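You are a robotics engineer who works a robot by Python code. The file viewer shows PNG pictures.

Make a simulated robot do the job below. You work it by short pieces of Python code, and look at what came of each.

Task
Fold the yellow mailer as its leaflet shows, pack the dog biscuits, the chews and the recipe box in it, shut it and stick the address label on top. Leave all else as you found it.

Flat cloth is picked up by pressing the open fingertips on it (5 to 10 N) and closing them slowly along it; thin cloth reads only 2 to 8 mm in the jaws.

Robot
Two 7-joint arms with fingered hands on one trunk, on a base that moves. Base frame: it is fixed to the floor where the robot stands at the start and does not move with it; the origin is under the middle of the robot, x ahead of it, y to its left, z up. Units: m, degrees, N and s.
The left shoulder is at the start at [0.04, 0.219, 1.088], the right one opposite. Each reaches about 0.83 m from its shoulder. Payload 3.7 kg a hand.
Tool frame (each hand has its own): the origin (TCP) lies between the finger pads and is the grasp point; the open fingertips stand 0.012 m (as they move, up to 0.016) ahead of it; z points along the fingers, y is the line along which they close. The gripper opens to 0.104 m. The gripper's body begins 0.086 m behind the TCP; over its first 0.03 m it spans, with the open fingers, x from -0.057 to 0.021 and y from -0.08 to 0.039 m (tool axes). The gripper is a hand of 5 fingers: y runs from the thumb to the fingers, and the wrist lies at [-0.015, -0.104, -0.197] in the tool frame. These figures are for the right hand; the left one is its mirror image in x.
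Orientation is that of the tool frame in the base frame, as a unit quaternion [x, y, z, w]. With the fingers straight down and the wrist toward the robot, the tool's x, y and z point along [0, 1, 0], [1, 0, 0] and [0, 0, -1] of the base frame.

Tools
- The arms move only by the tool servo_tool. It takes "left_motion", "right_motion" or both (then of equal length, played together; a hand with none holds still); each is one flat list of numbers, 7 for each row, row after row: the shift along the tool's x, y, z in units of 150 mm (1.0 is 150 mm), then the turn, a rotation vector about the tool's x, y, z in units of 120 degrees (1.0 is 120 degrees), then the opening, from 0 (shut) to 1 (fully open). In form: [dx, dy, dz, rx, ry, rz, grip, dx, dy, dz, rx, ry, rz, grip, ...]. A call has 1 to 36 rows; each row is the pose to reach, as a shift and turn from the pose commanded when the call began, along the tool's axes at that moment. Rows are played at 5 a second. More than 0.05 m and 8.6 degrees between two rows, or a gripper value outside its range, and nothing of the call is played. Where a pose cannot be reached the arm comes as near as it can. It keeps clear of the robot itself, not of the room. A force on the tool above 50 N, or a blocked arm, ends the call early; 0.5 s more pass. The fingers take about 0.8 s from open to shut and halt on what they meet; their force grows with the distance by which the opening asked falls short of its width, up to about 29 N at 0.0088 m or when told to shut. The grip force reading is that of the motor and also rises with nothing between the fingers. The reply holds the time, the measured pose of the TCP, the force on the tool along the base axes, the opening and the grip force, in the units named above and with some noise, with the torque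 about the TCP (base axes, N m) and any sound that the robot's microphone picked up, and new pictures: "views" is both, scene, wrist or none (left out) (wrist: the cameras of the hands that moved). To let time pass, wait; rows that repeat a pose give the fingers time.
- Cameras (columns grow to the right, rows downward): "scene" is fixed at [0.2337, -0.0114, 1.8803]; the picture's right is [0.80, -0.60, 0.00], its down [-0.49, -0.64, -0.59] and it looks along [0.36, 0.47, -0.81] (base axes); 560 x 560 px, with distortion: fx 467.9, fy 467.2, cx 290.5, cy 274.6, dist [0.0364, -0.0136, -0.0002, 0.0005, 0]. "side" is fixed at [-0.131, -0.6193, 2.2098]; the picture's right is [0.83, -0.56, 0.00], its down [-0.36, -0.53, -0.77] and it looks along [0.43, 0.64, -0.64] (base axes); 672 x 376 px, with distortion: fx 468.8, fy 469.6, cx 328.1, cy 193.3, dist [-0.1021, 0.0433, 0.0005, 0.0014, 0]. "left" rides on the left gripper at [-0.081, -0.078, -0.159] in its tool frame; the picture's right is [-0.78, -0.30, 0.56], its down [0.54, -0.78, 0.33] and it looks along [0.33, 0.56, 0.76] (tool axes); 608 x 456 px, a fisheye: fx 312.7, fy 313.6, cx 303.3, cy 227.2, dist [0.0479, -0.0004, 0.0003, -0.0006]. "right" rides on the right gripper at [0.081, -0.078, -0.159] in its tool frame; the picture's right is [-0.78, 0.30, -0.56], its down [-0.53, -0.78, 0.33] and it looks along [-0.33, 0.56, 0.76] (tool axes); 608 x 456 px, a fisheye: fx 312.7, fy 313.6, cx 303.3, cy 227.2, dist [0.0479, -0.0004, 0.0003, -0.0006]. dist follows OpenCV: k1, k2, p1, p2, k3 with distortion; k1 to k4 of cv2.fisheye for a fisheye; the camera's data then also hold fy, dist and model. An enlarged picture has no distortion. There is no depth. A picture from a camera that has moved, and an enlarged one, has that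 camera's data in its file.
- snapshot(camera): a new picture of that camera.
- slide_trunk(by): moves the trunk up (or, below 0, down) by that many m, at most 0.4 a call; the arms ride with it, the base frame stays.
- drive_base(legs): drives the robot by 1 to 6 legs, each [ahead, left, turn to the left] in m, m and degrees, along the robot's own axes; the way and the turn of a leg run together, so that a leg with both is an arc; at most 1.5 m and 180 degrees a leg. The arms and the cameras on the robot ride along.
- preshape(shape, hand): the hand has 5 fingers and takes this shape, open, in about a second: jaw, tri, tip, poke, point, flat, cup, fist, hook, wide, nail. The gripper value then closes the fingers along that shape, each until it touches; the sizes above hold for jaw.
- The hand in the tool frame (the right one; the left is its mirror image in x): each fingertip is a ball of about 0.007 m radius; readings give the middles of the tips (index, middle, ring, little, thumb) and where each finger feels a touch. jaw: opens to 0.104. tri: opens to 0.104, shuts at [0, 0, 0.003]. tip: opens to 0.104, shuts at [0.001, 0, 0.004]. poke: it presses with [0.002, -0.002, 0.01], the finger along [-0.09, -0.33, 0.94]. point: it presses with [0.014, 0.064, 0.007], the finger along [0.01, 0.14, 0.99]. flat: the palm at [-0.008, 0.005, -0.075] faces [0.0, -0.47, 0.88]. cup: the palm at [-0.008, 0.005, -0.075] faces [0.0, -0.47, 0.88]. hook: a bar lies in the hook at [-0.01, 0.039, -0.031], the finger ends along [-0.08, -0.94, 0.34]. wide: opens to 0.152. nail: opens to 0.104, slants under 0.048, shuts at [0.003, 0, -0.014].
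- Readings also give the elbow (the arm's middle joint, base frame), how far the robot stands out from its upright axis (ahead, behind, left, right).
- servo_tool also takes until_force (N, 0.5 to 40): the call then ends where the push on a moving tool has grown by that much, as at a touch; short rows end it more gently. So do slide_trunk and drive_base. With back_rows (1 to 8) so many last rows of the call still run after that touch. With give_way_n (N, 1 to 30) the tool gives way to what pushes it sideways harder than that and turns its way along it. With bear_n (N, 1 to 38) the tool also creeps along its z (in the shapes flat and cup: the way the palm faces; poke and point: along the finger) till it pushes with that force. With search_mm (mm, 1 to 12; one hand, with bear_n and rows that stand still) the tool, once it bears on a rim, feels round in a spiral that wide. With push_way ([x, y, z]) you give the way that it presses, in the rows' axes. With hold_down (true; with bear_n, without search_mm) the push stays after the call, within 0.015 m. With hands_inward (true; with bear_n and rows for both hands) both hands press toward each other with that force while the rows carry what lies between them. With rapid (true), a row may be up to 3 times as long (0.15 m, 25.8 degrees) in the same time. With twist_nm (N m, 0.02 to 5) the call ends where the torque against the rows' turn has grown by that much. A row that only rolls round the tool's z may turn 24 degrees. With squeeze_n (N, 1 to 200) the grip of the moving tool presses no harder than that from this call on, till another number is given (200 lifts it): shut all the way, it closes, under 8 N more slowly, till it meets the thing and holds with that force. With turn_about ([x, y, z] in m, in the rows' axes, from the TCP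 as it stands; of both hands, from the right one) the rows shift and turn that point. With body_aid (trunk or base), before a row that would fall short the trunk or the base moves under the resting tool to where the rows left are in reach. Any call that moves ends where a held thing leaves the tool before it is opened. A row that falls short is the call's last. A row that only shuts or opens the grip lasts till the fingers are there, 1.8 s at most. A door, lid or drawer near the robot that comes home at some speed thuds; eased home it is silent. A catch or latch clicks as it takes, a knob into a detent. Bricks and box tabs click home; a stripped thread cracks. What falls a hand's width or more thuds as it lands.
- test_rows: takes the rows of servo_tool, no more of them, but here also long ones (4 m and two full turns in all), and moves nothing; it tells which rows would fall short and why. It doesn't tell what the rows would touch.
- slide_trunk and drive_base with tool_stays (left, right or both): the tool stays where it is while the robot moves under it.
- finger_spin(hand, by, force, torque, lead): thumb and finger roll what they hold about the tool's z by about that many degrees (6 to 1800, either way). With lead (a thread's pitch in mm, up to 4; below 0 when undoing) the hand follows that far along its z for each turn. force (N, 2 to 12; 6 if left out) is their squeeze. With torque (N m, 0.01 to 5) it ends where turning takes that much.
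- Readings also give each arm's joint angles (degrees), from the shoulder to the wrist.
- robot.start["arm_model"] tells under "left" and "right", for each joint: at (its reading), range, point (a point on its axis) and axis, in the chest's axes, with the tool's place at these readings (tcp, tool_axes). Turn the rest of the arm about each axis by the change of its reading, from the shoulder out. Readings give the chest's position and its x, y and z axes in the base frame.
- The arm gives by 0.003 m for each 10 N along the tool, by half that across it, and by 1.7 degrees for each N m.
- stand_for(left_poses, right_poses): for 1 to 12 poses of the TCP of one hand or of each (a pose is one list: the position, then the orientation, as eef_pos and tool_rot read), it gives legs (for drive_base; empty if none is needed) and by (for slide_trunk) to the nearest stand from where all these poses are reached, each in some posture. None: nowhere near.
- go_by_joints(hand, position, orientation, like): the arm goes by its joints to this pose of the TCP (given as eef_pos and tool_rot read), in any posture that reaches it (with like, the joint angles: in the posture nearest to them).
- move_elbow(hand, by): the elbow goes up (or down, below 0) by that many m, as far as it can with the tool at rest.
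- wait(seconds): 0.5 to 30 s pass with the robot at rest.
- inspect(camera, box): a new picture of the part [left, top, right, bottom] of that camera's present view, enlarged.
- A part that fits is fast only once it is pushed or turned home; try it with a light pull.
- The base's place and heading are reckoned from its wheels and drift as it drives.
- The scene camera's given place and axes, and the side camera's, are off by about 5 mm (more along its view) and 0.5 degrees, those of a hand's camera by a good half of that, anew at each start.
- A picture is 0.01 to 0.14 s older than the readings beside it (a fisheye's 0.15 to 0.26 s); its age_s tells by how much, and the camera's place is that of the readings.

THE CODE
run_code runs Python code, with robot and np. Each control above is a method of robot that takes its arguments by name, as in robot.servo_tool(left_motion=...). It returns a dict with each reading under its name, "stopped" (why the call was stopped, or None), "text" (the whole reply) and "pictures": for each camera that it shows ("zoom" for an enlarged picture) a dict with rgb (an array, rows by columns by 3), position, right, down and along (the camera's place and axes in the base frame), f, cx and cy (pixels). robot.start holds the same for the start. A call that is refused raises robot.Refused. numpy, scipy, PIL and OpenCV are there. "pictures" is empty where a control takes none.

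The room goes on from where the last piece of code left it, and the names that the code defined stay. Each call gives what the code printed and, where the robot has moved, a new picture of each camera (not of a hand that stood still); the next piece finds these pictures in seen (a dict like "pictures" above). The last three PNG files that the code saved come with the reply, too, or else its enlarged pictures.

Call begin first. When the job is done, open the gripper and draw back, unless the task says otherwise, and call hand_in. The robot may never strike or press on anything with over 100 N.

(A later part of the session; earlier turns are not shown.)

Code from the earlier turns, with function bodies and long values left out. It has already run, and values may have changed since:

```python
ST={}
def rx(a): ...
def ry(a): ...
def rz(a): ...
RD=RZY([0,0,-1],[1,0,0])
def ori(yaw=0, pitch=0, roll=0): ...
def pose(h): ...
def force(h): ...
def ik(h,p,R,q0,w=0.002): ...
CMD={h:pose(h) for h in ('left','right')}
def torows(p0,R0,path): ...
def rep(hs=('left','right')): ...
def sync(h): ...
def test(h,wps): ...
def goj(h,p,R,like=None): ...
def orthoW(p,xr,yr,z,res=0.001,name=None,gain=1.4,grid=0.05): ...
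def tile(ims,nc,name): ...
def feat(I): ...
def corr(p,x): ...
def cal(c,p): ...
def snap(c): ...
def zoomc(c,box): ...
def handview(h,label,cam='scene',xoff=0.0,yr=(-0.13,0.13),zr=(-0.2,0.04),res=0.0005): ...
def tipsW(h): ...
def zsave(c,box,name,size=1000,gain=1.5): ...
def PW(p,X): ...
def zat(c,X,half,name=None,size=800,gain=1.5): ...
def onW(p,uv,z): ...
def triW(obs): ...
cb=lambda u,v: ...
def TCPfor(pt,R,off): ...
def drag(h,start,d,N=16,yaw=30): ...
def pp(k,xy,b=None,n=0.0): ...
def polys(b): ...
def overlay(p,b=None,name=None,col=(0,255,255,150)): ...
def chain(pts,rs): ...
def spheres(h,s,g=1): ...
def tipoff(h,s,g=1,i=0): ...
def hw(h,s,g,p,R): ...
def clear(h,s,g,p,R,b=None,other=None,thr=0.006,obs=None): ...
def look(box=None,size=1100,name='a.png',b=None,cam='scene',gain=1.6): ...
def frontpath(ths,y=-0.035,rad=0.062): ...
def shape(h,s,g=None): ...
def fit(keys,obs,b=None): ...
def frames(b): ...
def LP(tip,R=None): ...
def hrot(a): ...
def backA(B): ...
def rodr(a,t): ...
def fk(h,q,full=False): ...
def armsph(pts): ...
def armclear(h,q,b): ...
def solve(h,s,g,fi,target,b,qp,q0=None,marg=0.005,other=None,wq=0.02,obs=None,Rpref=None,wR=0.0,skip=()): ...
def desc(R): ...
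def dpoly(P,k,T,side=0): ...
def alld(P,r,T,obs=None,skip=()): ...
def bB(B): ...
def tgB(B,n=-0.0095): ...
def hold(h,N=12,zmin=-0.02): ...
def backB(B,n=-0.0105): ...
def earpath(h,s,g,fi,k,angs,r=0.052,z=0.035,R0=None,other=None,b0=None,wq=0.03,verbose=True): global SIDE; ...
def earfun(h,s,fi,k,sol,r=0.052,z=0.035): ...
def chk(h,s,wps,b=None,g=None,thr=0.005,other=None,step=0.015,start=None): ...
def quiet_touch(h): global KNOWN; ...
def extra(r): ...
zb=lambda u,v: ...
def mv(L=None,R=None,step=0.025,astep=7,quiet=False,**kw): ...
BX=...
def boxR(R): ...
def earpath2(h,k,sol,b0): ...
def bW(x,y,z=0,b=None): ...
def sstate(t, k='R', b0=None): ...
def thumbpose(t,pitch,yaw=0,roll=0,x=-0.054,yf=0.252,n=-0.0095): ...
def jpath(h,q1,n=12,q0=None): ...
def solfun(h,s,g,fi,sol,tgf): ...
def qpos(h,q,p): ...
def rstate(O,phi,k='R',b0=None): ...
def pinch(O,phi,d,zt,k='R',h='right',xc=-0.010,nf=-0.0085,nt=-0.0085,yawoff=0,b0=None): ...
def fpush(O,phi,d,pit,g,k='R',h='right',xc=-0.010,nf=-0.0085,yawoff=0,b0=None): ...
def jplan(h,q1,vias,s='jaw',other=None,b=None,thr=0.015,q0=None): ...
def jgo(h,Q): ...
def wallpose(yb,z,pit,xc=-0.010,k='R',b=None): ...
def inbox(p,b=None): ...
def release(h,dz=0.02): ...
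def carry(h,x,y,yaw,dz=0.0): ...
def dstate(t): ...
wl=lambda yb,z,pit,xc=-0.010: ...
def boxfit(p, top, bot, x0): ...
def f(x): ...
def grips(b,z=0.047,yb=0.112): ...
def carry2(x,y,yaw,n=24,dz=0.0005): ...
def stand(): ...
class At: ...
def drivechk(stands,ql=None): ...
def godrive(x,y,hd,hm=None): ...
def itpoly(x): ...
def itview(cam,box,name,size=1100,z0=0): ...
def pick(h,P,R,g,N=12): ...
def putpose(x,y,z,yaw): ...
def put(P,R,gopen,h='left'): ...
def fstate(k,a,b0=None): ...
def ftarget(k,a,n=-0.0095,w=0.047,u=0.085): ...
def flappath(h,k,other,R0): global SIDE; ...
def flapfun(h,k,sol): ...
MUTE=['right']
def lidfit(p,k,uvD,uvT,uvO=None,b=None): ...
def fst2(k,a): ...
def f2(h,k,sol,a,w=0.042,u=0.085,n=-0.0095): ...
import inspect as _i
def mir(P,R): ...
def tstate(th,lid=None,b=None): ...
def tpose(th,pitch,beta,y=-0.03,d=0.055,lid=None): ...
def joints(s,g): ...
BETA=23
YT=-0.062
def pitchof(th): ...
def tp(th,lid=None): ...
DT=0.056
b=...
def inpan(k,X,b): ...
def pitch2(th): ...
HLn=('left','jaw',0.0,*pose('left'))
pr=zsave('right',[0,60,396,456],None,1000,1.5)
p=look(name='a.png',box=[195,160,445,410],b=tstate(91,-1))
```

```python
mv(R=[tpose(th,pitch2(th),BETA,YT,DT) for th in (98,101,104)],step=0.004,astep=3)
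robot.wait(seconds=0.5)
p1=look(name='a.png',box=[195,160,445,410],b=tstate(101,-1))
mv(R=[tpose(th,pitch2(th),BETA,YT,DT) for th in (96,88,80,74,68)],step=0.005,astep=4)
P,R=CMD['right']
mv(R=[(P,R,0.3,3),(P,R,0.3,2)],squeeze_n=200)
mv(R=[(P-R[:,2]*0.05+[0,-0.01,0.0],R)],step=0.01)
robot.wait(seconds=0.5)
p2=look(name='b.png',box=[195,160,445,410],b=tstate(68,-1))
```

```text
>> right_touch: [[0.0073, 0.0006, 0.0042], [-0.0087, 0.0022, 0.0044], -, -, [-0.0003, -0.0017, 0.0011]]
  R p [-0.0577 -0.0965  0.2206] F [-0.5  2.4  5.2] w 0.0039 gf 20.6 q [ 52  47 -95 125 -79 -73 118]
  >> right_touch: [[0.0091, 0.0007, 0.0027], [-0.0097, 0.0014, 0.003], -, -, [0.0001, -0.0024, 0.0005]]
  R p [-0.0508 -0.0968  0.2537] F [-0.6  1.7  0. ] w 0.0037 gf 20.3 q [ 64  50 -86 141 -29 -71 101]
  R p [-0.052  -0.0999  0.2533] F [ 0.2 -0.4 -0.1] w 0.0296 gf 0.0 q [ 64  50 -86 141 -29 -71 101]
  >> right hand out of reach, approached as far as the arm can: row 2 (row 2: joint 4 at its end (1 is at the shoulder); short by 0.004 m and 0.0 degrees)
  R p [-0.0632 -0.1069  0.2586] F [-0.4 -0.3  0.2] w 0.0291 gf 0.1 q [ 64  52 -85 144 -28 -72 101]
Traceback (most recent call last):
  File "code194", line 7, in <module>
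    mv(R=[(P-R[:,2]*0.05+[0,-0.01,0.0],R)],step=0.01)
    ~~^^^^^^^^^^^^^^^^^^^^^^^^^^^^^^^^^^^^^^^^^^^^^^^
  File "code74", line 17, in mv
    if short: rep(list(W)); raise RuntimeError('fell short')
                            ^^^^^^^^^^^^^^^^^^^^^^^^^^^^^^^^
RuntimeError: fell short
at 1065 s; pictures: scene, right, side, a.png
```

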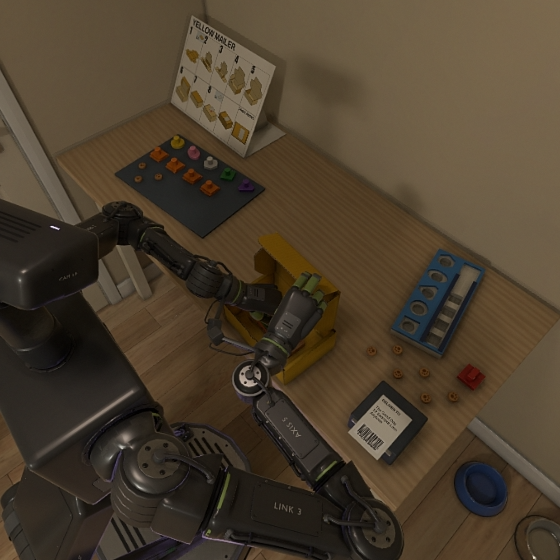

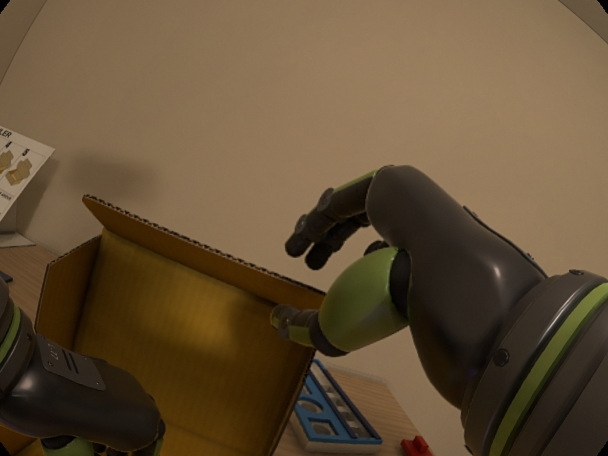

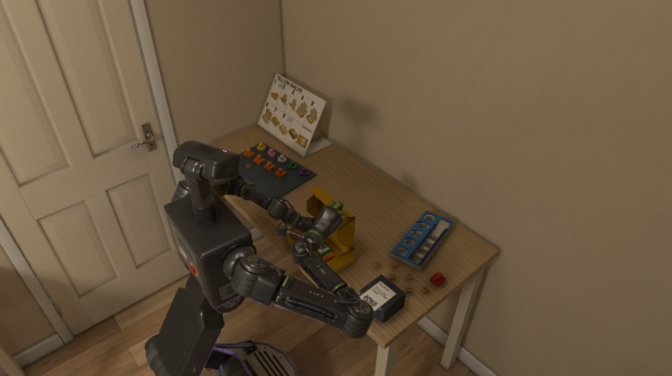

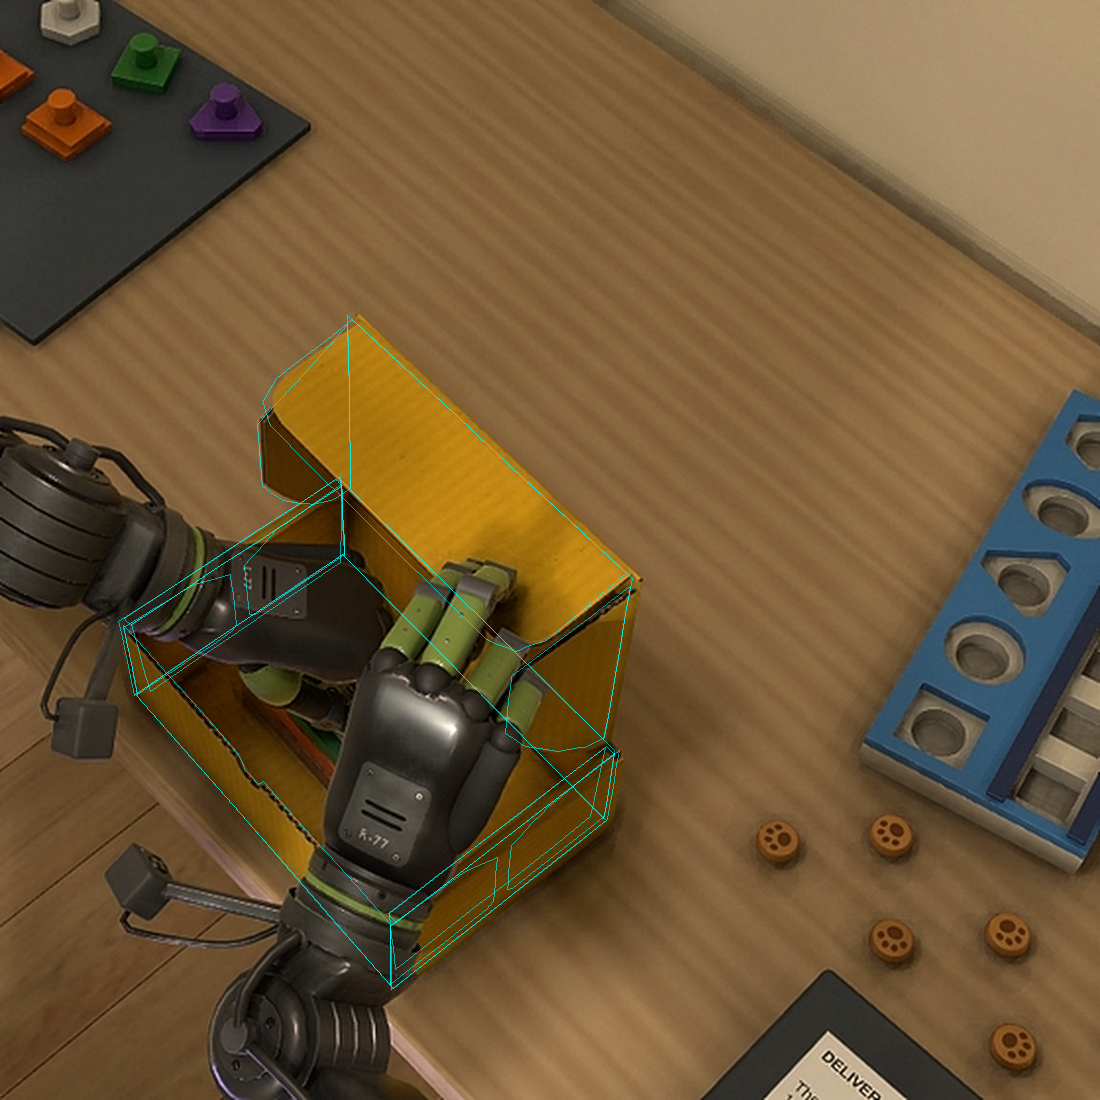

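```python
sync('right'); P,R=CMD['right']
BX.update(T=66,Lid=-2)
w=[(P+[0.0,-0.04,0.003],R),(P+[0.0,-0.12,0.01],R)]
chk('right','tri',w,other=HLn,thr=0.012); r=test('right',w)
mv(R=w,step=0.015)
robot.wait(seconds=0.5)
p2=look(name='b.png',box=[195,160,445,410])
pr=zsave('right',[0,60,396,456],None,1000,1.5); overlay(pr,BX,'a.png')
```

```text
chk []
  >> right hand would fall short: row 1, 2 (row 1: joint 4 at its end (1 is at the shoulder); short by 0.031 m and 0.0 degrees; another posture of the arm reaches the last pose; with body_aid the robot looks for a place from which the rows are in reach)
  >> right fingertips at the last pose, as now bent (base frame): [[0.607, 0.284, 1.139], [0.614, 0.268, 1.135], [0.56, 0.227, 1.136], [0.558, 0.214, 1.136], [0.586, 0.274, 1.099]]
  >> right hand out of reach, approached as far as the arm can: row 2 (row 2: joint 4 at its end (1 is at the shoulder); short by 0.014 m and 0.0 degrees)
  R p [-0.0602 -0.1203  0.2595] F [-0.   0.5 -0.5] w 0.0291 gf 0.0 q [ 65  55 -86 144 -28 -69 103]
Traceback (most recent call last):
  File "code195", line 5, in <module>
    mv(R=w,step=0.015)
    ~~^^^^^^^^^^^^^^^^
  File "code74", line 17, in mv
    if short: rep(list(W)); raise RuntimeError('fell short')
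                            ^^^^^^^^^^^^^^^^^^^^^^^^^^^^^^^^
RuntimeError: fell short
at 1066 s; pictures: scene, right, side
```

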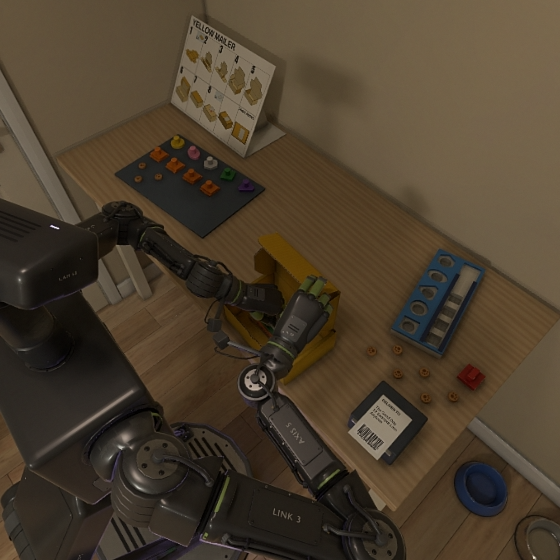

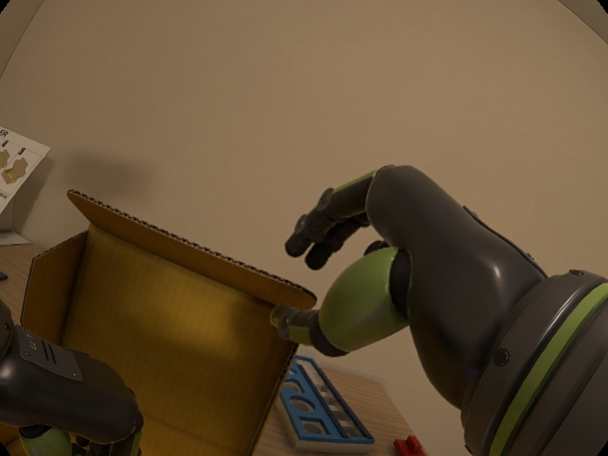

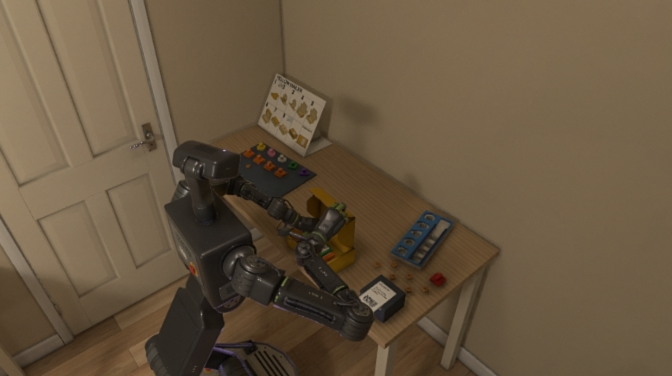

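```python
sync('right'); P,R=CMD['right']
def Rb(pitch,beta): return rz(BX['yaw'])@ry(-pitch)@rx(beta)@RD
w=[(P+[0.0,-0.01,0.0],Rb(56,36)),(P+[0.002,-0.05,0.003],Rb(52,48)),(P+[0.01,-0.12,0.01],Rb(40,50))]
q_=ST['right_joint angles']
for a,b_ in w:
    q_,e1,e2=ik('right',a,b_,q_); print(q_.round(),round(e1,4))
chk('right','tri',w,other=HLn,thr=0.012); r=test('right',w)
if 'every row is in reach' in r['text']:
    mv(R=w,step=0.015)
    robot.wait(seconds=0.5)
    p2=look(name='b.png',box=[195,160,445,410])
    pr=zsave('right',[0,60,396,456],None,1000,1.5); overlay(pr,BX,'a.png')
```

```text
[ 63.  65. -83. 140. -35. -47. 121.] 0.0
[ 57.  76. -76. 132. -55. -25. 155.] 0.0
[ 23.  82. -31. 125. -53.  -2. 169.] 0.0001
chk []
  >> every row is in reach
  >> right fingertips at the last pose, as now bent (base frame): [[0.623, 0.272, 1.138], [0.632, 0.261, 1.127], [0.597, 0.204, 1.128], [0.599, 0.191, 1.124], [0.593, 0.264, 1.104]]
  R p [-0.0523 -0.2425  0.2708] F [-0.6 -0.3  0.5] w 0.0291 gf 0.2 q [ 17  82 -24 125 -58  -1 174]
at 1069 s; pictures: scene, right, side, b.png, a.png
```

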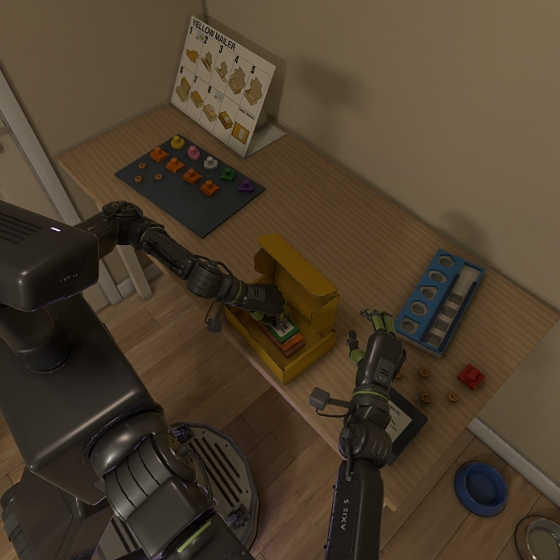

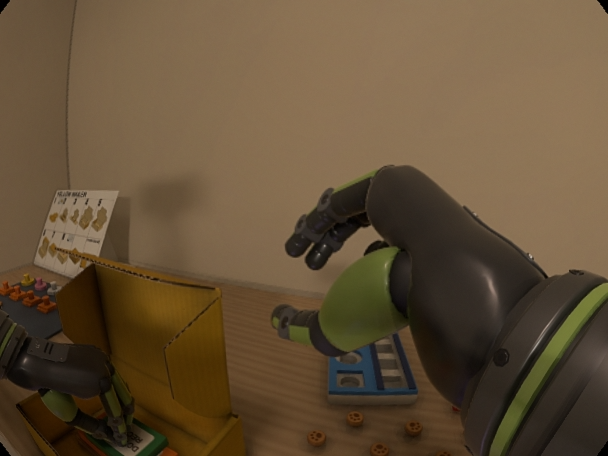

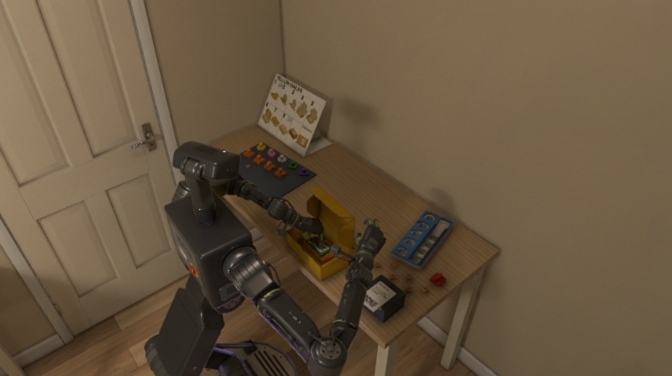

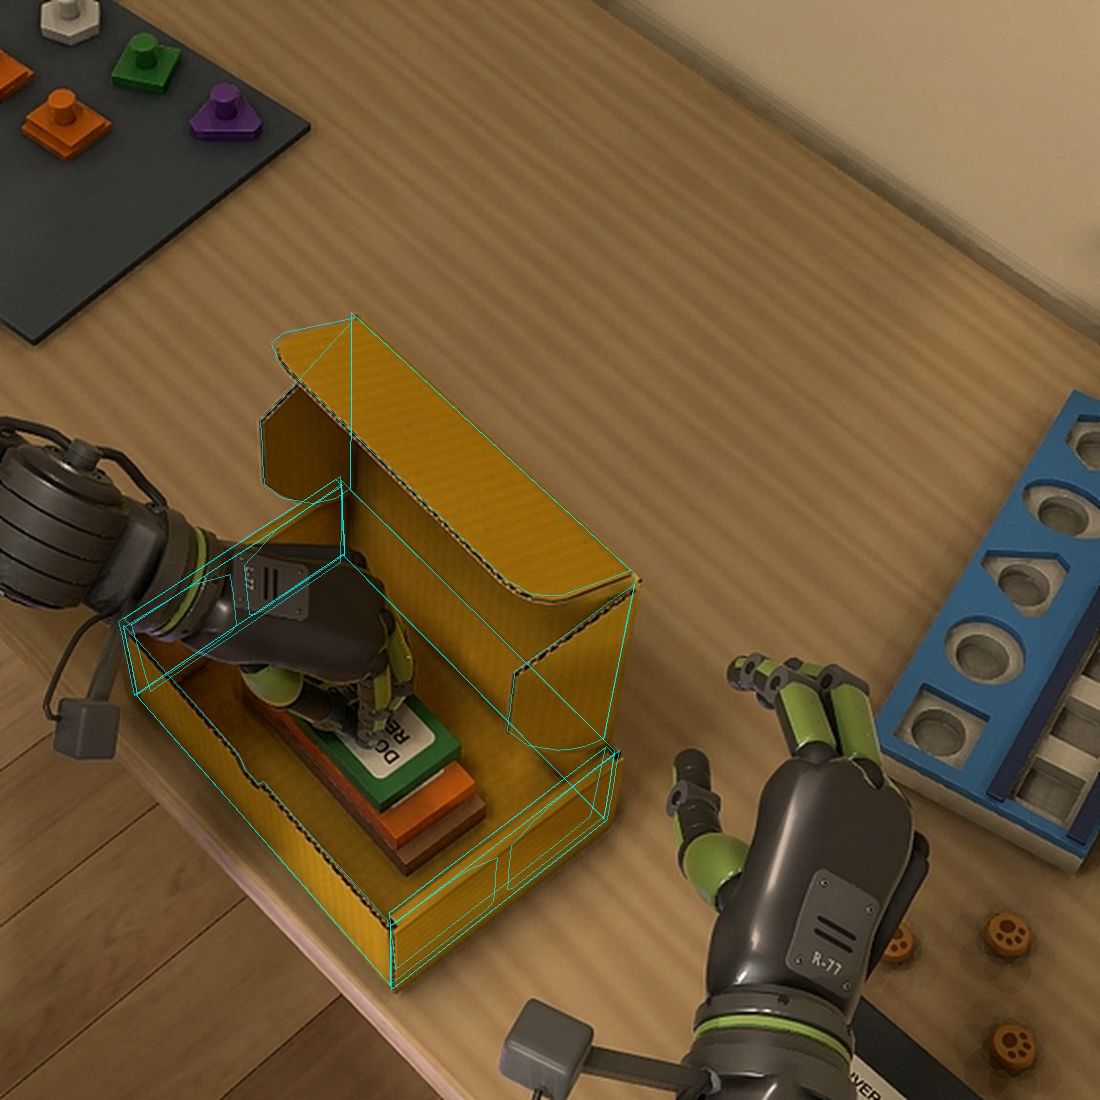

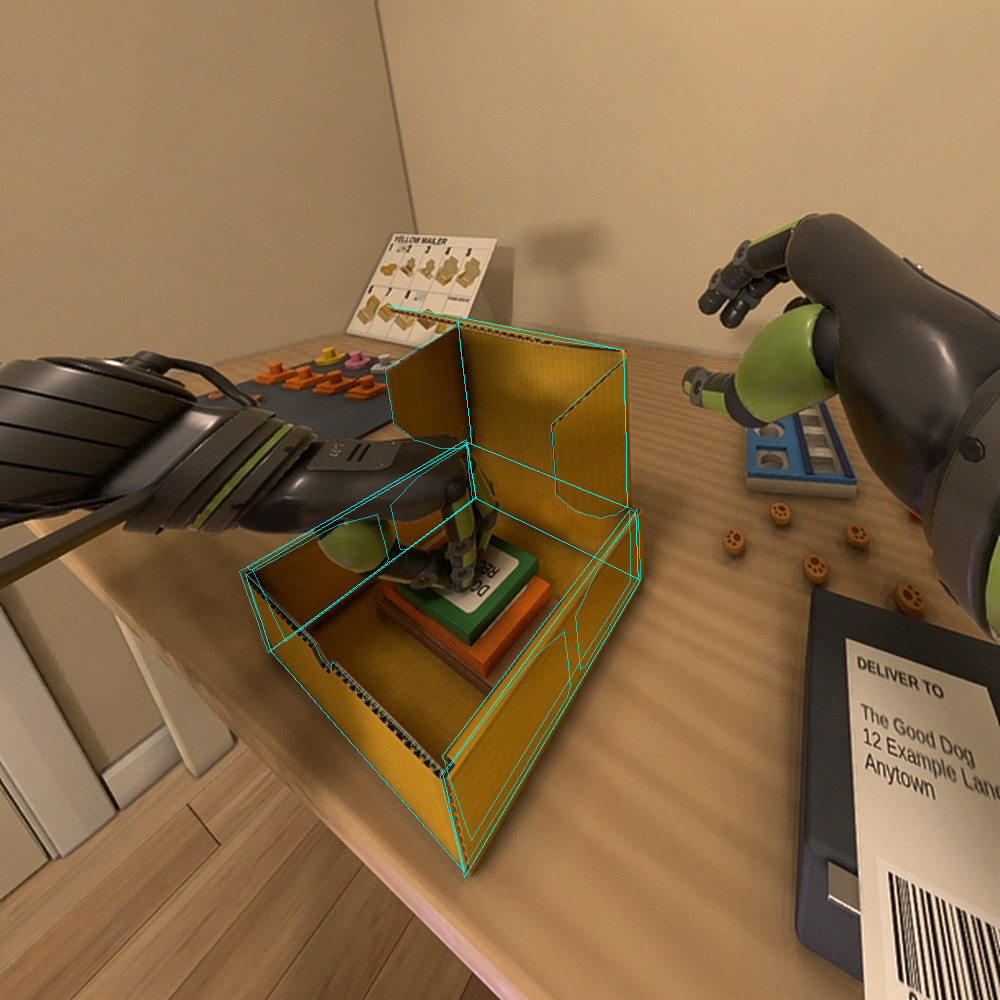

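```python
b=fit(['Lid','T'],[(p2,'Lid',(0.304,0.107),(356,316)),(p2,'Lid',(0.304,-0.107),(639,579)),(p2,'T',(0.375,-0.083),(517,594)),(p2,'T',(0.375,0.083),(285,364)),(p2,'DR',(0.274,-0.174),(514,673))])
BX.update(b)
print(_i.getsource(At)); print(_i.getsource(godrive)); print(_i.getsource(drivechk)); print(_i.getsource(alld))
CS=[(-2,70,0.057),(0,88,0.056),(15,88,0.055),(30,88,0.054),(45,88,0.053),(56,92,0.052),(60,104,0.050),(72,104,0.049)]
def ctarget(al,th,d,y=0.0,n=-0.0085): return pp('T',(0.304+d,y),dict(BX,Lid=al,T=th),n=n)
for st in ((-0.508,-0.009,-3.3),(-0.57,-0.005,-3.3)):
  with At(*st):
    print(st); SIDE={'T':-1}; q=np.array([60,40,-70,125,10,-60,60.]); 
    for i,(al,th,d) in enumerate(CS):
        bb=dict(BX,Lid=al,T=th); Rp=ori(BX['yaw']+30,15+30*np.clip((al+th-88)/76,0,1))
        q,P,R,c=solve('right','point',1,0,ctarget(al,th,d),bb,q,Rpref=Rp,wR=0.3,marg=0.008)
        print(al,th,P,q.round(),round(c,1),desc(R)[3],clear('right','point',1,P,R,bb,thr=0.008))
SIDE={}
```

```text
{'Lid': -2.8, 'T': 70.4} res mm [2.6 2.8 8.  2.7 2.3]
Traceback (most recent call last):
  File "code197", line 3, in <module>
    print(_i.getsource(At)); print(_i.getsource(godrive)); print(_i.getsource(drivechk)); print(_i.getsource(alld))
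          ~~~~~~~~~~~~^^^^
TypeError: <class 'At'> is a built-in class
at 1069 s; pictures: none, as the robot has not moved
```

```python
BX.update(T=67,Lid=-2.5)
CS=[(-2,70,0.057),(0,88,0.056),(15,88,0.055),(30,88,0.054),(45,88,0.053),(56,92,0.052),(60,104,0.050),(72,104,0.049)]
def ctarget(al,th,d,y=0.0,n=-0.0085): return pp('T',(0.304+d,y),dict(BX,Lid=al,T=th),n=n)
for st in ((-0.508,-0.009,-3.3),(-0.57,-0.005,-3.3)):
  with At(*st):
    print(st); SIDE={'T':-1}; q=np.array([60,40,-70,125,10,-60,60.]); 
    for i,(al,th,d) in enumerate(CS):
        bb=dict(BX,Lid=al,T=th); Rp=ori(BX['yaw']+30,15+30*np.clip((al+th-88)/76,0,1))
        q,P,R,c=solve('right','point',1,0,ctarget(al,th,d),bb,q,Rpref=Rp,wR=0.3,marg=0.008)
        print(al,th,P,q.round(),round(c,1),desc(R)[3],clear('right','point',1,P,R,bb,thr=0.008))
SIDE={}
```

```text
(-0.508, -0.009, -3.3)
-2 70 [-0.0955 -0.078   0.2435] [ 79.  39. -62. 132.  55. -84.  56.] 1.3 [ 0.2   0.11 -0.97] [('T', 'idxT', 1)]
0 88 [-0.1067 -0.078   0.2265] [ 77.  39. -63. 134.  54. -84.  57.] 1.8 [ 0.17  0.1  -0.98] [('T', 'idxT', 1)]
15 88 [-0.1431 -0.0783  0.207 ] [ 71.  41. -61. 141.  53. -85.  57.] 11.9 [ 0.15  0.12 -0.98] [('T', 'idxT', 0)]
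30 88 [-0.164  -0.0845  0.1728] [ 60.  55. -60. 141.  60. -59.  40.] 33.5 [ 0.07  0.28 -0.96] [('T', 'idxT', 0)]
45 88 [-0.18   -0.0869  0.1343] [ 52.  59. -62. 141.  58. -48.  28.] 52.8 [ 0.08  0.31 -0.95] [('T', 'idxT', 1), ('T', 'lit', 1), ('T', 'ring', 4)]
56 92 [-0.1955 -0.0852  0.1121] [ 55.  55. -66. 141.  57. -58.  38.] 79.8 [-0.04  0.22 -0.97] [('T', 'lit', 0), ('T', 'idxT', 1), ('T', 'ring', 4), ('Lid', 'lit', 8)]
60 104 [-0.1967 -0.0797  0.099 ] [ 54.  53. -69. 141.  51. -60.  50.] 101.1 [-0.09  0.26 -0.96] [('T', 'lit', 0), ('Lid', 'lit', 1), ('T', 'idxT', 1), ('T', 'idx', 3), ('T', 'ring', 4), ('Lid', 'ring', 7), ('Lid', 'palm', 7), ('T', 'palm', 7)]
72 104 [-0.2029 -0.0771  0.0777] [ 59.  45. -76. 141.  45. -76.  59.] 115.9 [-0.11  0.09 -0.99] [('Lid', 'lit', -1), ('T', 'lit', -1), ('T', 'idxT', 0), ('T', 'idx', 0), ('F', 'idxT', 1), ('Lid', 'ring', 3), ('T', 'ring', 3), ('Lid', 'idx', 4)]
(-0.57, -0.005, -3.3)
-2 70 [-0.0955 -0.0769  0.2409] [ 77.  37. -63. 122.  51. -77.  49.] 0.5 [ 0.24  0.12 -0.96] [('T', 'idxT', 0)]
0 88 [-0.1068 -0.0765  0.2227] [ 75.  38. -64. 124.  49. -77.  50.] 0.0 [ 0.23  0.12 -0.97] [('T', 'idxT', 1)]
15 88 [-0.1433 -0.0751  0.1993] [ 68.  42. -64. 134.  41. -75.  54.] 1.6 [ 0.27  0.16 -0.95] [('T', 'idxT', 0)]
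30 88 [-0.1717 -0.074   0.1643] [ 56.  47. -65. 141.  28. -67.  55.] 8.0 [ 0.33  0.23 -0.91] [('T', 'idxT', 0)]
45 88 [-0.1887 -0.0723  0.119 ] [ 38.  53. -65. 141.   5. -48.  58.] 10.7 [ 0.42  0.35 -0.84] [('T', 'idxT', 1)]
56 92 [-0.1956 -0.0645  0.0788] [ 18.  47. -65. 137. -32. -46.  70.] 4.1 [ 0.59  0.34 -0.73] [('T', 'idxT', 0)]
60 104 [-0.1865 -0.0631  0.0611] [ 14.  45. -63. 131. -44. -42.  76.] 0.4 [ 0.64  0.33 -0.69] [('T', 'idxT', 0)]
72 104 [-0.1906 -0.0634  0.0312] [ 11.  44. -64. 128. -48. -40.  78.] 0.0 [ 0.63  0.32 -0.71] [('T', 'idxT', 0), ('F', 'idxT', 1)]
at 1069 s; pictures: none, as the robot has not moved
```

```python
for st in ((-0.59,0.0,-3.3),(-0.61,0.0,-3.3)):
  with At(*st):
    print(st)
    for shp in ('point','poke'):
        SIDE={'T':-1}; q=np.array([60,40,-70,125,10,-60,60.]); print(shp)
        for i,(al,th,d) in enumerate(CS):
            bb=dict(BX,Lid=al,T=th); Rp=ori(BX['yaw']+35,(15 if shp=='point' else 25)+30*np.clip((al+th-88)/76,0,1))
            q,P,R,c=solve('right',shp,1,0,ctarget(al,th,d),bb,q,Rpref=Rp,wR=0.3,marg=0.008)
            if i in(0,3,4,6,7): print(al,th,P,q.round(),round(c,1),desc(R)[3],clear('right',shp,1,P,R,bb,thr=0.008))
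    SIDE={'B':-1}; bb=dict(BX,Lid=25,T=88)
    for yw,pt in ((-80,35),(-90,20),(-60,10)):
        R0=ori(yw,pt); tg=bW(0.077+0.0015+0.0075,0.01,0.05)
        q,_,_=ik('left',TCPfor(tg,R0,tipoff('left','point',1,0)),R0,[60,40,-60,60,110,-70,-40])
        q,P,R,c=solve('left','point',1,0,tg,bb,q,marg=0.008)
        print('L',P,q.round(),round(c,1),desc(R)[3],clear('left','point',1,P,R,bb,thr=0.008))
SIDE={}
```

```text
(-0.59, 0.0, -3.3)
point
-2 70 [-0.0919 -0.081   0.2409] [ 78.  40. -64. 116.  57. -69.  39.] 0.6 [ 0.23  0.14 -0.96] [('T', 'idxT', 0)]
30 88 [-0.1681 -0.0765  0.1628] [ 57.  51. -65. 136.  32. -56.  50.] 2.8 [ 0.34  0.27 -0.9 ] [('T', 'idxT', 0)]
45 88 [-0.1875 -0.0726  0.1181] [ 38.  53. -63. 137.   6. -44.  55.] 4.3 [ 0.44  0.35 -0.83] [('T', 'idxT', 0)]
60 104 [-0.1849 -0.0666  0.0625] [ 13.  45. -55. 129. -29. -32.  65.] 0.1 [ 0.6   0.37 -0.71] [('T', 'idxT', 0)]
72 104 [-0.1876 -0.0664  0.0313] [  8.  43. -52. 124. -36. -26.  68.] 0.0 [ 0.6   0.37 -0.71] [('T', 'idxT', 0), ('F', 'idxT', 1), ('F', 'idx', 8)]
poke
-2 70 [-0.0464 -0.0395  0.2615] [ 77.  33. -64. 109.  47. -61.  41.] 0.5 [ 0.37  0.22 -0.9 ] [('T', 'idxT', 0)]
30 88 [-0.1289 -0.0353  0.194 ] [ 56.  41. -64. 131.  16. -57.  55.] 0.4 [ 0.49  0.32 -0.81] [('T', 'idxT', 0)]
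45 88 [-0.153  -0.0342  0.1577] [ 41.  43. -64. 134.  -4. -48.  60.] 1.3 [ 0.56  0.38 -0.73] [('T', 'idxT', 0)]
60 104 [-0.1548 -0.0343  0.1102] [ 18.  39. -56. 126. -39. -31.  73.] 0.1 [ 0.69  0.43 -0.58] [('T', 'idxT', 1), ('T', 'lit', 7), ('T', 'ring', 8)]
72 104 [-0.1577 -0.0341  0.0789] [ 10.  35. -52. 121. -54. -26.  79.] 0.5 [ 0.73  0.4  -0.55] [('F', 'idxT', 1), ('T', 'idxT', 1), ('T', 'ring', 2), ('T', 'lit', 2), ('Lid', 'ring', 3), ('Lid', 'lit', 4), ('Lid', 'mid', 5), ('T', 'mid', 5)]
L [0.0304 0.0285 0.0767] [ 84.   1. -83.  28.  95. -79. -71.] 10.3 [ 0.11  0.35 -0.93] [('B', 'idx', -1), ('Lid', 'idx', -1), ('B', 'idxT', 0), ('Lid', 'thbT', 0), ('B', 'thbT', 3), ('Lid', 'idxT', 4), ('Lid', 'thb', 5)]
L [0.0303 0.0285 0.0769] [ 84.   1. -85.  28.  96. -79. -71.] 9.8 [ 0.11  0.36 -0.93] [('B', 'idx', -1), ('Lid', 'idx', -1), ('B', 'idxT', 0), ('Lid', 'thbT', 0), ('B', 'thbT', 3), ('Lid', 'idxT', 4), ('Lid', 'thb', 5)]
L [-0.0184  0.0318  0.0609] [ 69.  22. -67.  67.  79. -70. -11.] 697.4 [-0.19  0.06 -0.98] [('Lid', 'thb', -14), ('Lid', 'midT', -8), ('Lid', 'mid', -8), ('Lid', 'thbT', -2), ('B', 'mid', -1), ('B', 'idxT', 0), ('B', 'thbT', 2), ('B', 'idx', 2), ('Lid', 'idx', 2), ('Lid', 'ring', 3), ('Lid', 'palm', 3), ('B', 'midT', 4), ('Lid', 'ringT', 4), ('Lid', 'wrist', 4), ('DL', 'wrist', 4), ('Lid', 'idxT', 5), ('DL', 'palm', 6)]
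(-0.61, 0.0, -3.3)
point
-2 70 [-0.092  -0.0809  0.2409] [ 76.  37. -61. 111.  57. -69.  35.] 0.7 [ 0.23  0.14 -0.96] [('T', 'idxT', 0)]
30 88 [-0.169  -0.0755  0.1624] [ 55.  48. -63. 133.  30. -57.  48.] 0.9 [ 0.36  0.25 -0.9 ] [('T', 'idxT', 0)]
45 88 [-0.1888 -0.0722  0.119 ] [ 39.  50. -62. 135.   9. -46.  53.] 2.0 [ 0.45  0.32 -0.83] [('T', 'idxT', 0)]
60 104 [-0.1849 -0.0666  0.0626] [ 15.  43. -53. 126. -24. -30.  61.] 0.1 [ 0.6   0.37 -0.71] [('T', 'idxT', 0)]
72 104 [-0.1876 -0.0664  0.0312] [  9.  41. -50. 121. -30. -24.  63.] 0.0 [ 0.6   0.37 -0.71] [('T', 'idxT', 0), ('F', 'idxT', 1), ('F', 'idx', 8)]
poke
-2 70 [-0.0464 -0.0395  0.2615] [ 77.  31. -64. 105.  48. -60.  38.] 0.6 [ 0.37  0.22 -0.9 ] [('T', 'idxT', 0)]
30 88 [-0.129  -0.0353  0.194 ] [ 55.  39. -63. 128.  17. -55.  53.] 0.1 [ 0.51  0.32 -0.8 ] [('T', 'idxT', 1)]
45 88 [-0.1531 -0.0341  0.1577] [ 42.  41. -62. 130.  -1. -48.  57.] 0.2 [ 0.57  0.36 -0.74] [('T', 'idxT', 0)]
60 104 [-0.1548 -0.0343  0.1102] [ 18.  36. -52. 122. -34. -28.  68.] 0.1 [ 0.69  0.43 -0.58] [('T', 'idxT', 1), ('T', 'lit', 7), ('T', 'ring', 8)]
72 104 [-0.1577 -0.0341  0.0789] [  9.  31. -47. 118. -47. -21.  70.] 0.5 [ 0.73  0.4  -0.55] [('F', 'idxT', 1), ('T', 'idxT', 1), ('T', 'ring', 2), ('T', 'lit', 2), ('Lid', 'ring', 3), ('Lid', 'lit', 4), ('Lid', 'mid', 5), ('T', 'mid', 5)]
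L [0.0325 0.0276 0.0776] [ 85.  -1. -88.  22. 101. -75. -79.] 33.3 [ 0.2   0.33 -0.92] [('B', 'idx', -3), ('Lid', 'idx', -3), ('B', 'idxT', -1), ('Lid', 'thbT', -1), ('B', 'thbT', 2), ('Lid', 'idxT', 3), ('Lid', 'thb', 3)]
L [0.0324 0.0276 0.0777] [ 86.  -2. -92.  22. 104. -74. -79.] 33.0 [ 0.2   0.33 -0.92] [('B', 'idx', -3), ('Lid', 'idx', -3), ('B', 'idxT', -1), ('Lid', 'thbT', -1), ('B', 'thbT', 2), ('Lid', 'idxT', 3), ('Lid', 'thb', 3)]
L [-0.0184  0.0318  0.0609] [ 72.  19. -69.  60.  82. -69. -15.] 697.4 [-0.19  0.06 -0.98] [('Lid', 'thb', -14), ('Lid', 'midT', -8), ('Lid', 'mid', -8), ('Lid', 'thbT', -2), ('B', 'mid', -1), ('B', 'idxT', 0), ('B', 'thbT', 2), ('B', 'idx', 2), ('Lid', 'idx', 2), ('Lid', 'ring', 3), ('Lid', 'palm', 3), ('B', 'midT', 4), ('Lid', 'ringT', 4), ('Lid', 'wrist', 4), ('DL', 'wrist', 4), ('Lid', 'idxT', 5), ('DL', 'palm', 6)]
at 1069 s; pictures: none, as the robot has not moved
```

```python
for st in ((-0.55,0.0,-22),(-0.55,0.04,-25)):
  with At(*st):
    print(st)
    for shp in ('point',):
        SIDE={'T':-1}; q=np.array([70,40,-70,125,30,-60,60.]); print(shp)
        for i,(al,th,d) in enumerate(CS):
            bb=dict(BX,Lid=al,T=th); Rp=ori(BX['yaw']+30,(15 if shp=='point' else 25)+30*np.clip((al+th-88)/76,0,1))
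            q,P,R,c=solve('right',shp,1,0,ctarget(al,th,d),bb,q,Rpref=Rp,wR=0.3,marg=0.008)
            if i in(0,3,4,6,7): print(al,th,P,q.round(),round(c,1),desc(R)[3],clear('right',shp,1,P,R,bb,thr=0.008))
    SIDE={'B':-1,'Lid':-1}
    for al in (0,25):
      bb=dict(BX,Lid=al,T=88)
      for yw,pt in ((-100,30),):
        R0=ori(yw,pt); tg=bW(0.077+0.0015+0.0075,0.01,0.05)
        q,_,_=ik('left',TCPfor(tg,R0,tipoff('left','point',1,0)),R0,[60,40,-60,60,110,-70,-40])
        q,P,R,c=solve('left','point',1,0,tg,bb,q,marg=0.008)
        print('L',al,P,q.round(),round(c,1),desc(R)[3],clear('left','point',1,P,R,bb,thr=0.008))
SIDE={}
```

```text
(-0.55, 0.0, -22)
point
-2 70 [-0.0956 -0.0769  0.2409] [ 86.  19. -74. 110.  56. -66.  45.] 0.4 [ 0.24  0.12 -0.96] [('T', 'idxT', 0)]
30 88 [-0.1729 -0.0714  0.1625] [ 67.  30. -79. 132.  25. -62.  57.] 0.8 [ 0.38  0.21 -0.9 ] [('T', 'idxT', 0)]
45 88 [-0.1927 -0.0685  0.1191] [ 53.  34. -82. 135.   3. -53.  59.] 1.9 [ 0.48  0.28 -0.83] [('T', 'idxT', 0)]
60 104 [-0.188  -0.0636  0.0625] [ 32.  34. -79. 125. -30. -38.  69.] 0.1 [ 0.63  0.32 -0.71] [('T', 'idxT', 1)]
72 104 [-0.1906 -0.0634  0.0313] [ 27.  34. -78. 121. -37. -33.  72.] 0.0 [ 0.63  0.32 -0.71] [('T', 'idxT', 0), ('F', 'idxT', 1)]
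L 0 [0.041  0.0226 0.0265] [ 50.  41. -45.  54. 119. -79. -95.] 0.0 [-0.05 -0.42 -0.91] [('B', 'idxT', 1), ('B', 'idx', 2), ('Lid', 'idx', 3), ('B', 'thbT', 5), ('Lid', 'idxT', 7), ('B', 'thb', 8)]
L 25 [0.041  0.0226 0.0265] [ 50.  41. -45.  54. 119. -79. -95.] 0.0 [-0.05 -0.42 -0.91] [('B', 'idxT', 1), ('B', 'idx', 2), ('Lid', 'idx', 3), ('B', 'thbT', 5), ('Lid', 'idxT', 7), ('B', 'thb', 8)]
(-0.55, 0.04, -25)
point
-2 70 [-0.0957 -0.0768  0.2409] [ 88.  23. -77. 109.  61. -60.  40.] 0.5 [ 0.24  0.12 -0.96] [('T', 'idxT', 0)]
30 88 [-0.1729 -0.0712  0.1622] [ 68.  35. -79. 131.  29. -54.  52.] 0.4 [ 0.39  0.21 -0.9 ] [('T', 'idxT', 0)]
45 88 [-0.1928 -0.0686  0.1194] [ 53.  39. -79. 133.  10. -45.  54.] 1.2 [ 0.47  0.27 -0.84] [('T', 'idxT', 0)]
60 104 [-0.188  -0.0637  0.0626] [ 28.  37. -71. 124. -21. -28.  59.] 0.1 [ 0.63  0.32 -0.71] [('T', 'idxT', 1)]
72 104 [-0.1906 -0.0634  0.0312] [ 22.  36. -68. 120. -26. -22.  61.] 0.0 [ 0.63  0.32 -0.71] [('T', 'idxT', 0), ('F', 'idxT', 1)]
L 0 [0.0409 0.0223 0.026 ] [ 49.  41. -44.  57. 119. -75. -92.] 0.0 [-0.05 -0.42 -0.9 ] [('B', 'idxT', 1), ('B', 'idx', 2), ('Lid', 'idx', 3), ('B', 'thbT', 5), ('Lid', 'idxT', 7), ('B', 'thb', 8)]
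L 25 [0.0409 0.0223 0.026 ] [ 49.  41. -44.  57. 119. -75. -92.] 0.0 [-0.05 -0.42 -0.9 ] [('B', 'idxT', 1), ('B', 'idx', 2), ('Lid', 'idx', 3), ('B', 'thbT', 5), ('Lid', 'idxT', 7), ('B', 'thb', 8)]
at 1069 s; pictures: none, as the robot has not moved
```

```python
release('left',0.02); MUTE.clear()
w=[(bW(-0.03,0,0.115),None)]
chk('left','jaw',w,thr=0.015); r=test('left',w)
mv(L=w)
qLw,_,_=ik('left',np.array([-0.06,0.26,0.15]),ori(-90,25),[60,50,-50,75,115,-90,-55]); print(qLw.round())
QL=jplan('left',qLw,[(-0.135,0.04,0.125),(-0.145,0.14,0.135),(-0.11,0.23,0.15)],thr=0.02)
qRw,_,_=ik('right',np.array([-0.10,-0.24,0.29]),ori(BX['yaw']+30,15),[80,45,-60,115,55,-65,45]); print(qRw.round())
QR=jplan('right',qRw,[(-0.05,-0.26,0.29),(-0.07,-0.26,0.29)],s='tri',thr=0.03)
```

```text
L p [-0.0893 -0.0347  0.07  ] F [-1.  -0.4  0.2] w 0.0000 gf 29.6 q [ 57  35 -77 125  28 -66  52]
chk []
  >> every row is in reach
  >> left fingertips at the last pose, as now bent (base frame): [[0.529, 0.454, 0.964], [0.536, 0.469, 0.964], [0.547, 0.483, 0.967], [0.557, 0.495, 0.98], [0.529, 0.462, 0.967]]
  L p [-0.109  -0.0338  0.118 ] F [-0.3  0.   0.5] w 0.0000 gf 28.9 q [ 62  35 -73 131  34 -74  53]
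[ 44.  66. -37.  85. 132. -82. -78.]
[ 62.  45. -64. 134.  58. -76.  20.] [-0.135  0.04   0.125]
[ 60.  60. -55. 131.  83. -78. -12.] [-0.145  0.14   0.135]
[ 55.  69. -46. 111. 108. -80. -45.] [-0.11  0.23  0.15]
[ 44.  66. -37.  85. 132. -82. -78.] [-0.06  0.26  0.15]
z 0.118 0.15 arm ('T', 7, 115)
chk []
[ 80.  73. -53. 131.  81. -67.  30.]
[ 28.  88. -33. 135. -12. -23. 126.] [-0.05 -0.26  0.29]
[ 52.  85. -43. 141.  35. -45.  78.] [-0.07 -0.26  0.29]
[ 80.  73. -53. 131.  81. -67.  30.] [-0.1  -0.24  0.29]
z 0.279 0.303 arm ('disp', 7, 192)
chk []
at 1071 s; pictures: scene, left, side
```

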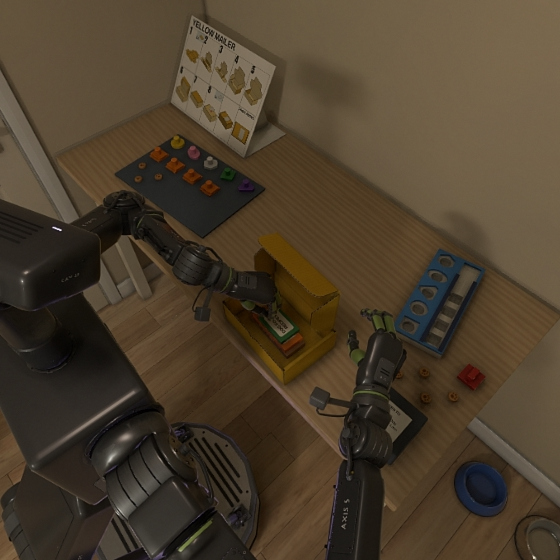

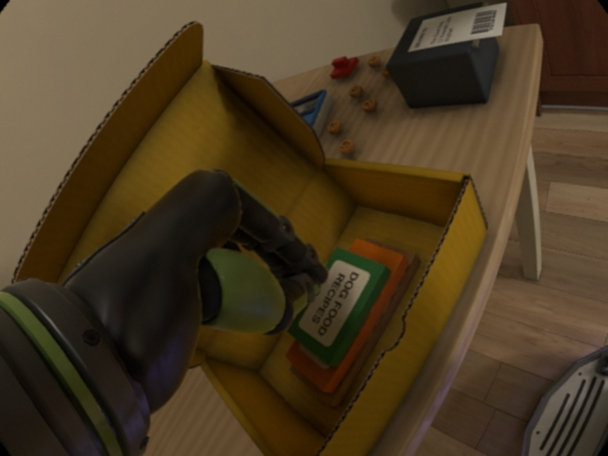

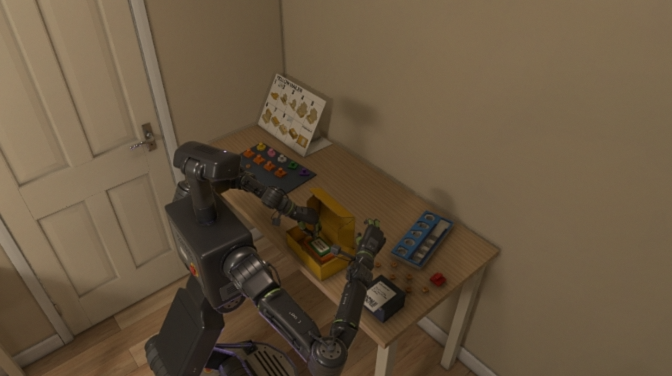

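```python
qLw,_,_=ik('left',np.array([-0.12,0.40,0.17]),ori(-70,25),[60,50,-50,75,115,-90,-55]); print(qLw.round())
QL=jplan('left',qLw,[(-0.135,0.04,0.125),(-0.145,0.14,0.135),(-0.13,0.27,0.16)],thr=0.02)
jgo('left',QL)
drivechk([(-0.555,0.02,-3.3),(-0.555,0.02,-23)])
```

```text
[ 58.  96. -69.  87. 158. -72. -94.]
[ 71.  44. -72. 131.  65. -73.  16.] [-0.135  0.04   0.125]
[ 75.  61. -71. 124.  96. -73. -20.] [-0.145  0.14   0.135]
[ 72.  82. -70. 107. 127. -73. -57.] [-0.13  0.27  0.16]
[ 58.  96. -69.  87. 158. -72. -94.] [-0.12  0.4   0.17]
z 0.116 0.17 arm ('T', 7, 111)
chk []
  L p [-0.1357  0.0402  0.125 ] F [ 0.4  0.3 -0.4] w 0.0000 gf 29.1 q [ 70  44 -72 131  64 -74  17]
  L p [-0.1447  0.1392  0.1378] F [-0.1  0.3  0.1] w 0.0000 gf 29.0 q [ 72  60 -68 124  95 -75 -20]
  L p [-0.1293  0.2708  0.164 ] F [-0.4  0.2 -0.2] w 0.0000 gf 29.2 q [ 65  82 -62 107 126 -74 -56]
  L p [-0.1195  0.4018  0.1725] F [ 0.   0.1 -0.8] w 0.0000 gf 29.3 q [ 56  97 -67  87 158 -73 -93]
drive [(75, ('right', 'T'), 'idxT'), (183, ('right', 'disp'), 7), (226, ('left', 'pieces'), 7), (268, ('left', 'table'), 7)]
at 1077 s; pictures: scene, left, side
```

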